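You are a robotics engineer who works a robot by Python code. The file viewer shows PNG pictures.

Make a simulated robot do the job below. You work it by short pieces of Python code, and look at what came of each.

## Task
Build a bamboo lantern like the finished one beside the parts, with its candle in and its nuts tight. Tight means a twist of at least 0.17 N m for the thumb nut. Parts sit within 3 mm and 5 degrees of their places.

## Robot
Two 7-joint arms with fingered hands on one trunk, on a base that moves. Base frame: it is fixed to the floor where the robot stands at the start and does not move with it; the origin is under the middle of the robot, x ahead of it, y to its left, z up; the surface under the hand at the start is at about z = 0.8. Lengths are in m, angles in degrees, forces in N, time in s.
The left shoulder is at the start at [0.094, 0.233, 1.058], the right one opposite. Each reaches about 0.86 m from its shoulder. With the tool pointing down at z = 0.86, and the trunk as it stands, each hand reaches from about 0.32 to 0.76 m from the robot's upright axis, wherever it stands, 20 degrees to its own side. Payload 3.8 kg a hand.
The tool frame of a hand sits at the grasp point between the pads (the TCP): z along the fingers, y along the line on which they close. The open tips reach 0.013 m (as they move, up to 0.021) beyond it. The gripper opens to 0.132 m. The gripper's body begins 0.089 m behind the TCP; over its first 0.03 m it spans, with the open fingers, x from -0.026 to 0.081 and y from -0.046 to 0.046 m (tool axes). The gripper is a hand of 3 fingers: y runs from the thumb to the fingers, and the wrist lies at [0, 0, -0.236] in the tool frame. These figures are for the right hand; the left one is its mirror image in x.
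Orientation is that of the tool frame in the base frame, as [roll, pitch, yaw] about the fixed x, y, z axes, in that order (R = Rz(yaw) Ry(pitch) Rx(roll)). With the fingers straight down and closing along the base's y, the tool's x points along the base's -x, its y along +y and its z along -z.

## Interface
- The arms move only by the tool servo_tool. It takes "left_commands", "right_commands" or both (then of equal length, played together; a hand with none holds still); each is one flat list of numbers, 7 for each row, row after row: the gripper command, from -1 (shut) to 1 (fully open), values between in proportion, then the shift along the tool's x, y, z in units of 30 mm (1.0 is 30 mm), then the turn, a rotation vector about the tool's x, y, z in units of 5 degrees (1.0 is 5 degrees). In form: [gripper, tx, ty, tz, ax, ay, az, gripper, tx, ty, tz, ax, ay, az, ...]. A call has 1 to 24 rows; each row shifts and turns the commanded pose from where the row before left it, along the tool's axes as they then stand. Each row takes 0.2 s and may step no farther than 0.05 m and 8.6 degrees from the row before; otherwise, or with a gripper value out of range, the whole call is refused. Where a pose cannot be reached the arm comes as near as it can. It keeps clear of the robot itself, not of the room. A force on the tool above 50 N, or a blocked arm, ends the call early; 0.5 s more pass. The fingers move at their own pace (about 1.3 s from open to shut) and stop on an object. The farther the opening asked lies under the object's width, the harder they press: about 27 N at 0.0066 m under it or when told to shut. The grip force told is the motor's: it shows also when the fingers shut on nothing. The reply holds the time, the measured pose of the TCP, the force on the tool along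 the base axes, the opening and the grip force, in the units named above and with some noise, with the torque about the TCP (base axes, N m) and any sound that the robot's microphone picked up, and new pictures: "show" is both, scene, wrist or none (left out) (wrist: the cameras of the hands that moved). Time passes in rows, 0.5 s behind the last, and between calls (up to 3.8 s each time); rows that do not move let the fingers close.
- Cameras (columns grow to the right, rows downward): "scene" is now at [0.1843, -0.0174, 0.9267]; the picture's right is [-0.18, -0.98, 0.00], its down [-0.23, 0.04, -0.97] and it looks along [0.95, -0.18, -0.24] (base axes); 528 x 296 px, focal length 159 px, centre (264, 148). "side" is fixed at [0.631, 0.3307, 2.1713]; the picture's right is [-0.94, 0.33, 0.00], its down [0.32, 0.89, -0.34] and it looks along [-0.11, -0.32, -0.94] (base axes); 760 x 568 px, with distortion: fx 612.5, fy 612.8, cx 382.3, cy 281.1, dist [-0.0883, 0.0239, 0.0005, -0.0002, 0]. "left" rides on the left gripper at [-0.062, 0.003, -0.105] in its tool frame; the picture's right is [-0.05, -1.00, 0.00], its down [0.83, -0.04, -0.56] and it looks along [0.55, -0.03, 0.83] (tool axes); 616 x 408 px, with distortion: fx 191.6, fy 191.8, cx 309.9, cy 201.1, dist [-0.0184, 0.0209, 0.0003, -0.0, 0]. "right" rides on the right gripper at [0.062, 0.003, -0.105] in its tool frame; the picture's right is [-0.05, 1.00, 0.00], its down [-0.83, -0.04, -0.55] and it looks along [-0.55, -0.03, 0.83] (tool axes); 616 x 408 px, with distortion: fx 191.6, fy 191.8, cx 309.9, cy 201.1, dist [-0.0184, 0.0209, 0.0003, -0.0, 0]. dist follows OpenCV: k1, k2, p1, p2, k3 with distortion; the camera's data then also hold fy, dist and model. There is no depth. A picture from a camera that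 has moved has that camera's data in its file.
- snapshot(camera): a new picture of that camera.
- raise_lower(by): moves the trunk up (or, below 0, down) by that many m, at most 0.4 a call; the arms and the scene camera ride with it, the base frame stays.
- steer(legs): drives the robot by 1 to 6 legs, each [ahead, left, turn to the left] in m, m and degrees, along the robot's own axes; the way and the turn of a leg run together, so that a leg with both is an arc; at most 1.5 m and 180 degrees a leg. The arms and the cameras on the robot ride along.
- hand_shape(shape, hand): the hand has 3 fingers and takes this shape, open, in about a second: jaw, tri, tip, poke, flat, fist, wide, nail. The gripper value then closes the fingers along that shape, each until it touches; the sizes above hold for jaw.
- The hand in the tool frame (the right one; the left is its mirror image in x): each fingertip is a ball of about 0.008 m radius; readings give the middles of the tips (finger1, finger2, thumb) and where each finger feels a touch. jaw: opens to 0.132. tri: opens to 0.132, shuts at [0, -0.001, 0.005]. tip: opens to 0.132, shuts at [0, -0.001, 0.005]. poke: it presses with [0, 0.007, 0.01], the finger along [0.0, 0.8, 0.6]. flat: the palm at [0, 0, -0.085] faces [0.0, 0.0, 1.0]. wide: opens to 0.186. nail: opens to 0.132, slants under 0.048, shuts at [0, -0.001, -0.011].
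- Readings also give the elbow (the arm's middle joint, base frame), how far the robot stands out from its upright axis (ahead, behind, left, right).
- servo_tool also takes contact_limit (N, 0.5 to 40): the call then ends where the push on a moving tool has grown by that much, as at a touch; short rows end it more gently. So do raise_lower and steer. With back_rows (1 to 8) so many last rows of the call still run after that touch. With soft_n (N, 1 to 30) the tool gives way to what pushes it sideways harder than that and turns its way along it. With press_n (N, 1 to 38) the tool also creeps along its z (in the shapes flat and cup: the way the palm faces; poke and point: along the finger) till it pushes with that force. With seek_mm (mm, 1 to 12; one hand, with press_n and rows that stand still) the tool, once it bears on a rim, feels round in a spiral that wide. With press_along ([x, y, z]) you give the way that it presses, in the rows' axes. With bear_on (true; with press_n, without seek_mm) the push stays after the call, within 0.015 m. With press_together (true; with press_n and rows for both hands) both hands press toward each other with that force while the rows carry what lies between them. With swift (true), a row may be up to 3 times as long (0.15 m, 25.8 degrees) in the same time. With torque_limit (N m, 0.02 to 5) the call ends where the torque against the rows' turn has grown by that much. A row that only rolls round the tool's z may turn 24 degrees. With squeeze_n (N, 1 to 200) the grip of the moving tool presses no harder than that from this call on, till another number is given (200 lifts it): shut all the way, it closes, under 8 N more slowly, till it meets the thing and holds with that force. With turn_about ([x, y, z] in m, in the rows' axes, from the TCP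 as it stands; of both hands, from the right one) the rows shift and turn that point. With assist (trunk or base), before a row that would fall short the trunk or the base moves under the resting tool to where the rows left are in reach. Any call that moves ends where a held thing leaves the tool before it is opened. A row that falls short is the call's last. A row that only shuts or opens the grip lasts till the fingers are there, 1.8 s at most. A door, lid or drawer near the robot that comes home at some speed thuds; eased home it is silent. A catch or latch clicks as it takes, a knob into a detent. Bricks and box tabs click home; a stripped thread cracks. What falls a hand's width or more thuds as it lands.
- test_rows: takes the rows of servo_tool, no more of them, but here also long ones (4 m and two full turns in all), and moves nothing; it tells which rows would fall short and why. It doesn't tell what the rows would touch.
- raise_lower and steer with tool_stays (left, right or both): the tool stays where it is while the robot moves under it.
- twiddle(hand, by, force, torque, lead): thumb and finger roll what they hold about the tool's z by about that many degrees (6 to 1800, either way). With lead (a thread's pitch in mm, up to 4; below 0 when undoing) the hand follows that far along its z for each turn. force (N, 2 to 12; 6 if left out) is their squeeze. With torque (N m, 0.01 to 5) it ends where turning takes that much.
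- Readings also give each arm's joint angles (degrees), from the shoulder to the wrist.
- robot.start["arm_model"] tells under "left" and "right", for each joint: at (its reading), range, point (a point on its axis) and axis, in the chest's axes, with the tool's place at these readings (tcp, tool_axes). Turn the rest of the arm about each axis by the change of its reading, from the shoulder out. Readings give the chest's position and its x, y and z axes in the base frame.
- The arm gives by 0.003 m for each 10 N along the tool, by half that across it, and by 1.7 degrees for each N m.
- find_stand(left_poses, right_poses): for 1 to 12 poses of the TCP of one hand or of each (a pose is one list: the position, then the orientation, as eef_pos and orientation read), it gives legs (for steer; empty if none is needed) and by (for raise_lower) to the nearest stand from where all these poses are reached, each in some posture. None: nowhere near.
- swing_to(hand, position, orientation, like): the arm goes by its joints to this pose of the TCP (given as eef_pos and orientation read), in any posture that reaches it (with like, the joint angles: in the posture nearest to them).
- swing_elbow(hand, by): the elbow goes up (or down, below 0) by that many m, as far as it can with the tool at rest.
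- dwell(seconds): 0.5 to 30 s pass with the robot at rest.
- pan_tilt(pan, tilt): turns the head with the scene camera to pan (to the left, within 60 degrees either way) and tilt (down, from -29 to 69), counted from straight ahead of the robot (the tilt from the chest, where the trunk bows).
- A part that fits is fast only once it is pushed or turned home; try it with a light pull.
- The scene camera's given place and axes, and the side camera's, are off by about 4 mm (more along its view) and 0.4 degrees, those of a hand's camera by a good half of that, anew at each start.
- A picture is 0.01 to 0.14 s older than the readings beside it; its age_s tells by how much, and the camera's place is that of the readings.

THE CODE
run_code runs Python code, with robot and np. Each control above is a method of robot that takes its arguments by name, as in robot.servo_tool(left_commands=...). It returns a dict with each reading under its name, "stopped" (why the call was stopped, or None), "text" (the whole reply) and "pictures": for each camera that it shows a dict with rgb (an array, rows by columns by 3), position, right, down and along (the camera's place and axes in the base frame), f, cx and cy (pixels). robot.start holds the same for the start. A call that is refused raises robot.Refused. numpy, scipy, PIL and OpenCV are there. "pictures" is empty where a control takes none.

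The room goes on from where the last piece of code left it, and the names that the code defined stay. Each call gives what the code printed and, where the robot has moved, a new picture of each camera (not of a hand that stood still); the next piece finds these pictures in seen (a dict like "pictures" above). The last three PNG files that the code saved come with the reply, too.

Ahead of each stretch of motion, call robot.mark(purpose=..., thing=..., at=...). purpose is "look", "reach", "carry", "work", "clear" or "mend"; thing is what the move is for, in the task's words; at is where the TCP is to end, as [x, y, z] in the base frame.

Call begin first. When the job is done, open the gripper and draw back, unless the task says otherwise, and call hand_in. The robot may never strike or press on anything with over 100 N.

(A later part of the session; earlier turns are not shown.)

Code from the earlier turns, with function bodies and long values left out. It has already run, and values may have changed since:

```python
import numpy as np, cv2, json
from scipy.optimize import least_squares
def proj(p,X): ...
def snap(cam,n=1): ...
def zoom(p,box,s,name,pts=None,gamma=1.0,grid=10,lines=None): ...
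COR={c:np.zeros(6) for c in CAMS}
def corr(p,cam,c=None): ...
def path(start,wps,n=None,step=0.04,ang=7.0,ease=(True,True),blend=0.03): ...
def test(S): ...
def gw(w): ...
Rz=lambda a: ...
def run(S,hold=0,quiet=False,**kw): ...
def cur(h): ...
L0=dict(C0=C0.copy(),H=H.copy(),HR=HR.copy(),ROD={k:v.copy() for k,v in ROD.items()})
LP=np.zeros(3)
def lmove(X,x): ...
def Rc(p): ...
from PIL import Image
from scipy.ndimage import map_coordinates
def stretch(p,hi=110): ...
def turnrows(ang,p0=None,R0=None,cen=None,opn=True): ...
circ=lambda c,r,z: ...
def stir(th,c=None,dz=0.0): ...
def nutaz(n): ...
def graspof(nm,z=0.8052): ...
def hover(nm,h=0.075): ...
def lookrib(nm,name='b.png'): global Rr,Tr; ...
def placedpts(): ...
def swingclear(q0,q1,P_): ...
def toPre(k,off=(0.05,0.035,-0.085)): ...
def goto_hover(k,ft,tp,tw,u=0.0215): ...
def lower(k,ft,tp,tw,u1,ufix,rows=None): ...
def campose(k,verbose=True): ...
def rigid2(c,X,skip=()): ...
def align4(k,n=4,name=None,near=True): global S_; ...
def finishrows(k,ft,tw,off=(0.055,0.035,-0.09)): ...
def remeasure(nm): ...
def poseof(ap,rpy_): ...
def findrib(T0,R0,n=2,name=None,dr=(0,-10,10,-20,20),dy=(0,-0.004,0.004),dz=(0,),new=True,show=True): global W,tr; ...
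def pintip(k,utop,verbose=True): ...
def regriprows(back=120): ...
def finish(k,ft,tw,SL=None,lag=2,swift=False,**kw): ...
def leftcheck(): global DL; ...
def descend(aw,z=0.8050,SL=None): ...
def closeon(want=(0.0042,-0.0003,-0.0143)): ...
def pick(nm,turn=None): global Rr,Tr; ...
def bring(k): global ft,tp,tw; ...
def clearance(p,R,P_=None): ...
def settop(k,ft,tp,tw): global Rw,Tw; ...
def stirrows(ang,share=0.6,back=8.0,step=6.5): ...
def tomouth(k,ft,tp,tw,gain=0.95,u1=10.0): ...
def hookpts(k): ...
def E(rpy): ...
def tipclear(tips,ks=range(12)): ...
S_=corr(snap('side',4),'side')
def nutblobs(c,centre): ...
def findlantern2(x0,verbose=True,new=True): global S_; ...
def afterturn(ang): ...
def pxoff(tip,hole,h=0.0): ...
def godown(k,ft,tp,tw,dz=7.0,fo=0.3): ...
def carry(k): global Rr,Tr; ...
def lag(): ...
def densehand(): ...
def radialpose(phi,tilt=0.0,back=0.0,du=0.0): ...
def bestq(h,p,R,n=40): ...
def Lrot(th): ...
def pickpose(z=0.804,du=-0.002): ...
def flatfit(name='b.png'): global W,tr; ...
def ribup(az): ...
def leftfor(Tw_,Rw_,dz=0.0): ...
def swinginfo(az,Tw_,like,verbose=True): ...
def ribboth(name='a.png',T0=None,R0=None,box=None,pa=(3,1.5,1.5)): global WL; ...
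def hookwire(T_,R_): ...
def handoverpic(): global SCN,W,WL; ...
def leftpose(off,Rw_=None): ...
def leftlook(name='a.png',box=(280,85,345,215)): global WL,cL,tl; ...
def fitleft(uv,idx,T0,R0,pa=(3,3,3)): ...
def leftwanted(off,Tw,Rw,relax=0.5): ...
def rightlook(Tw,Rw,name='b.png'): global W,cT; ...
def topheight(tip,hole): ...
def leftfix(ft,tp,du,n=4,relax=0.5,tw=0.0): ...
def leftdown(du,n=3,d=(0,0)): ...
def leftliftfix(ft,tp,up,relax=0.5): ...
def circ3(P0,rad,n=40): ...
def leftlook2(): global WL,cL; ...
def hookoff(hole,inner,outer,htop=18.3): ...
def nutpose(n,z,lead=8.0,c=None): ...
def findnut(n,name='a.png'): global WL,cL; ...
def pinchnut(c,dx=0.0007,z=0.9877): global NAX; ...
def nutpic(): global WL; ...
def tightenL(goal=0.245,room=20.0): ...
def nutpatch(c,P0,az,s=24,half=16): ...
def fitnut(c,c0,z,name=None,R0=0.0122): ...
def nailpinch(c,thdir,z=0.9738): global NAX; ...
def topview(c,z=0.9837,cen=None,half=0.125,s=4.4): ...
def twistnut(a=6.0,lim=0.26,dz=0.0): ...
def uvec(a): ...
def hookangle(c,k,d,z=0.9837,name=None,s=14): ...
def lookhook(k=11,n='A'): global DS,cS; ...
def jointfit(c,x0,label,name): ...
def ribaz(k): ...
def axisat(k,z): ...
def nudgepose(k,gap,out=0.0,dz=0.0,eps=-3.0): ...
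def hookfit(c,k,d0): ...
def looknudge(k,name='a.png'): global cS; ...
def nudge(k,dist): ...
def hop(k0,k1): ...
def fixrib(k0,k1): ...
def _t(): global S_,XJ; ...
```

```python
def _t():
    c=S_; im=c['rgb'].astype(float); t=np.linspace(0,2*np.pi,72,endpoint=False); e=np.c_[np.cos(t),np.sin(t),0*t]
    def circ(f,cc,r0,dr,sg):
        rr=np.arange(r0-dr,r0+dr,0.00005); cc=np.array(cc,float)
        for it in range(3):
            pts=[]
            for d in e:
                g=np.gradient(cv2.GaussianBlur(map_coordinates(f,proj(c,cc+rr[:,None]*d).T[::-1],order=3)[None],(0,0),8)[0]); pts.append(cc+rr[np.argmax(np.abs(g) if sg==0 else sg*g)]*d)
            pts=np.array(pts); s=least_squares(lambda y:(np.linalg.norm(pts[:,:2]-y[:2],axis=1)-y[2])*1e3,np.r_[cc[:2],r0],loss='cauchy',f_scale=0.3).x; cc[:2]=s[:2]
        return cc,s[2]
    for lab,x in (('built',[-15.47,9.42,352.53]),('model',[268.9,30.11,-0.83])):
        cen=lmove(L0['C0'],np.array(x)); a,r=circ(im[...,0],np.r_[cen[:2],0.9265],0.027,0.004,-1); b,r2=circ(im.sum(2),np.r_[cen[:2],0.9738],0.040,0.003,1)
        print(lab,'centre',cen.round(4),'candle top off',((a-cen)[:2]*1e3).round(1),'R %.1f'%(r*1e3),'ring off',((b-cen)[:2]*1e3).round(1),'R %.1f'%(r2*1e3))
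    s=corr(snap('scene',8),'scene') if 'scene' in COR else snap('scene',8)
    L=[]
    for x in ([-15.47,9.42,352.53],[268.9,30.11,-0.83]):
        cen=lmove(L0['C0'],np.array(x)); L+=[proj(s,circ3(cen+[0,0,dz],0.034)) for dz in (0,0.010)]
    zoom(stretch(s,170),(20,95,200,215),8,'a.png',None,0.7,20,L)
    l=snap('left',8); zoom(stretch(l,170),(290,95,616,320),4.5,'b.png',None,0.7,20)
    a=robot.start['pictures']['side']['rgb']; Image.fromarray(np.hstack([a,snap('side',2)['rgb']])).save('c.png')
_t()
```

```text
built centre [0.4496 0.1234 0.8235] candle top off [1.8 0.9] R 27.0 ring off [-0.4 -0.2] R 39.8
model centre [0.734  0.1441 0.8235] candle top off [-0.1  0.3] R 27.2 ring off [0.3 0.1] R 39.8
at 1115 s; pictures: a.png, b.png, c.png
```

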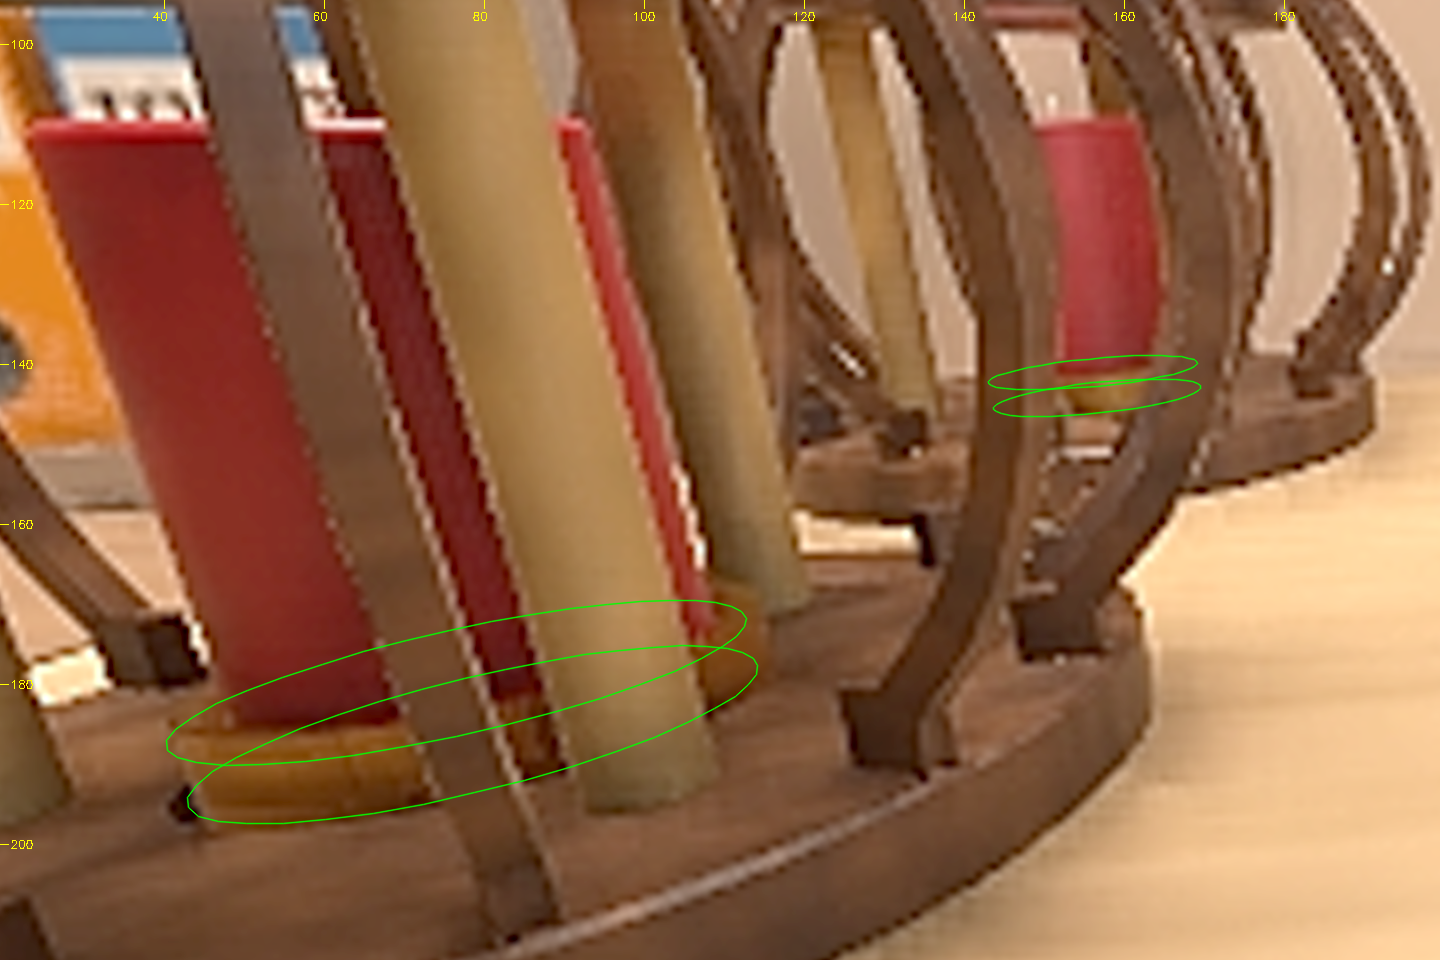

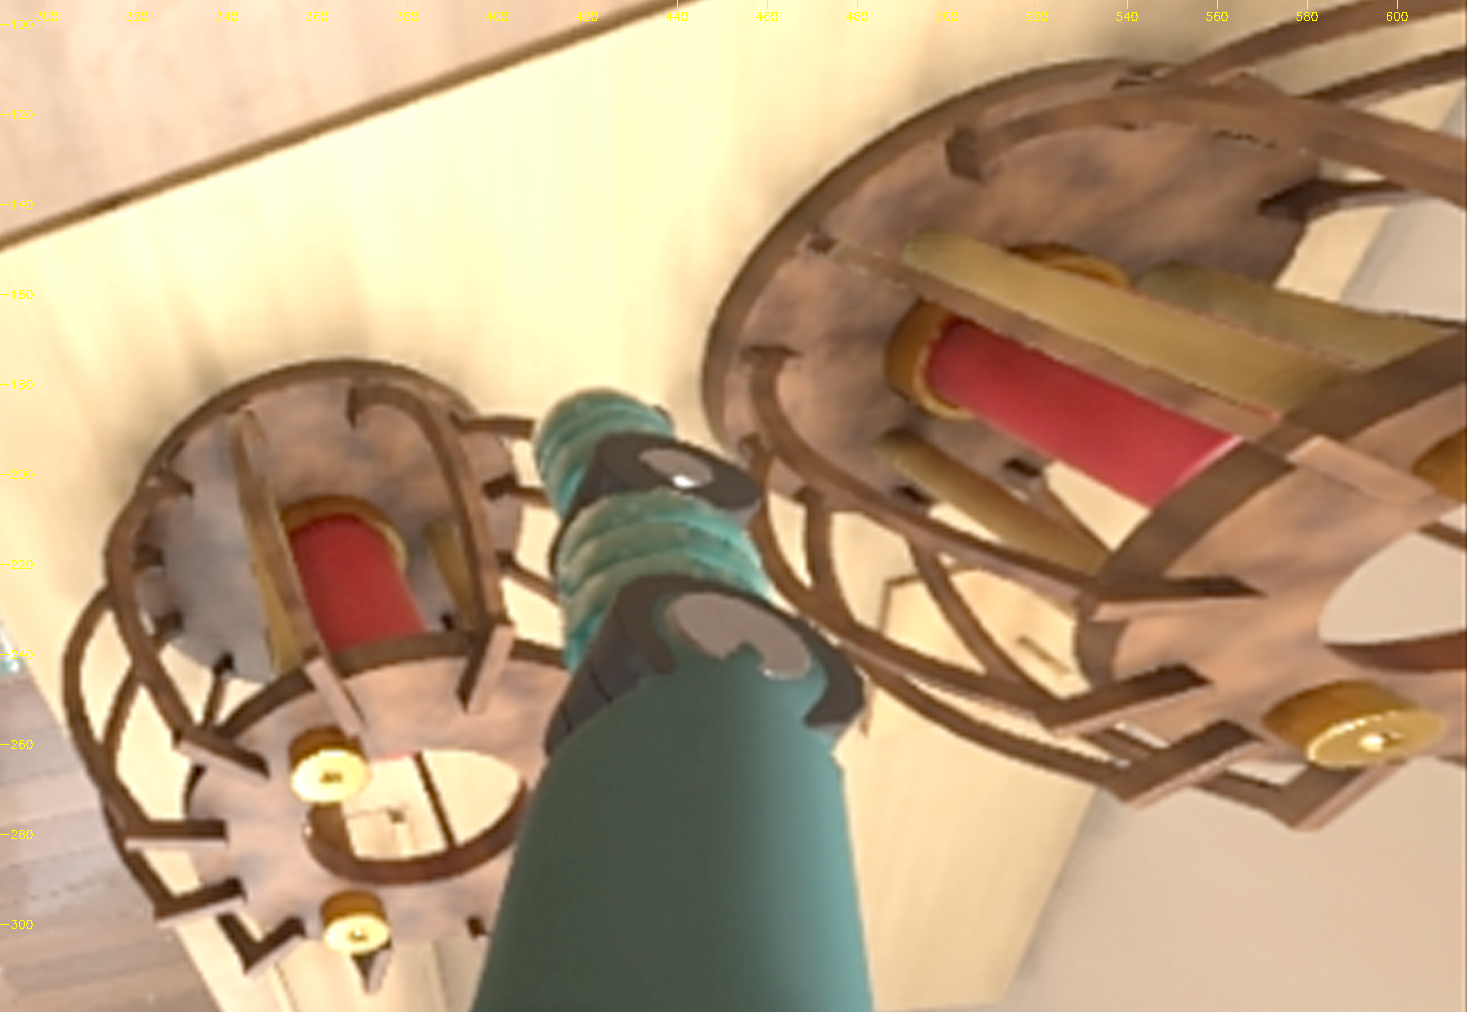

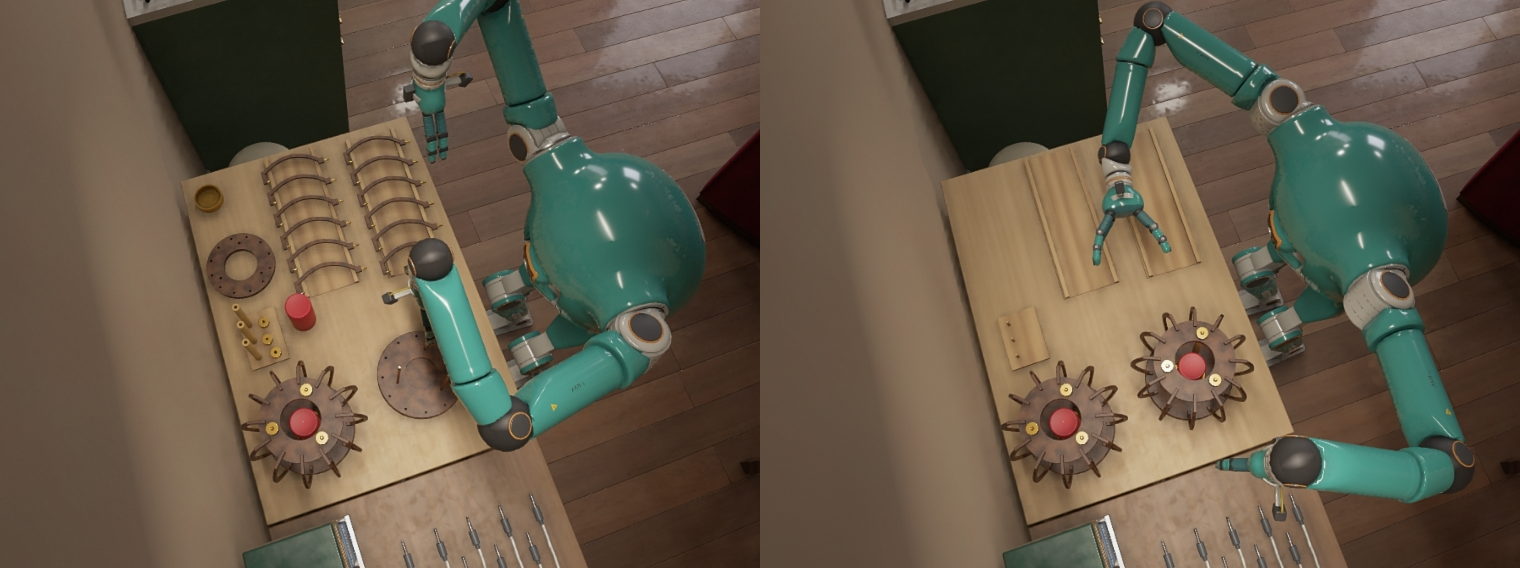

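Request:
hand_in()

```text
Handed in.
```

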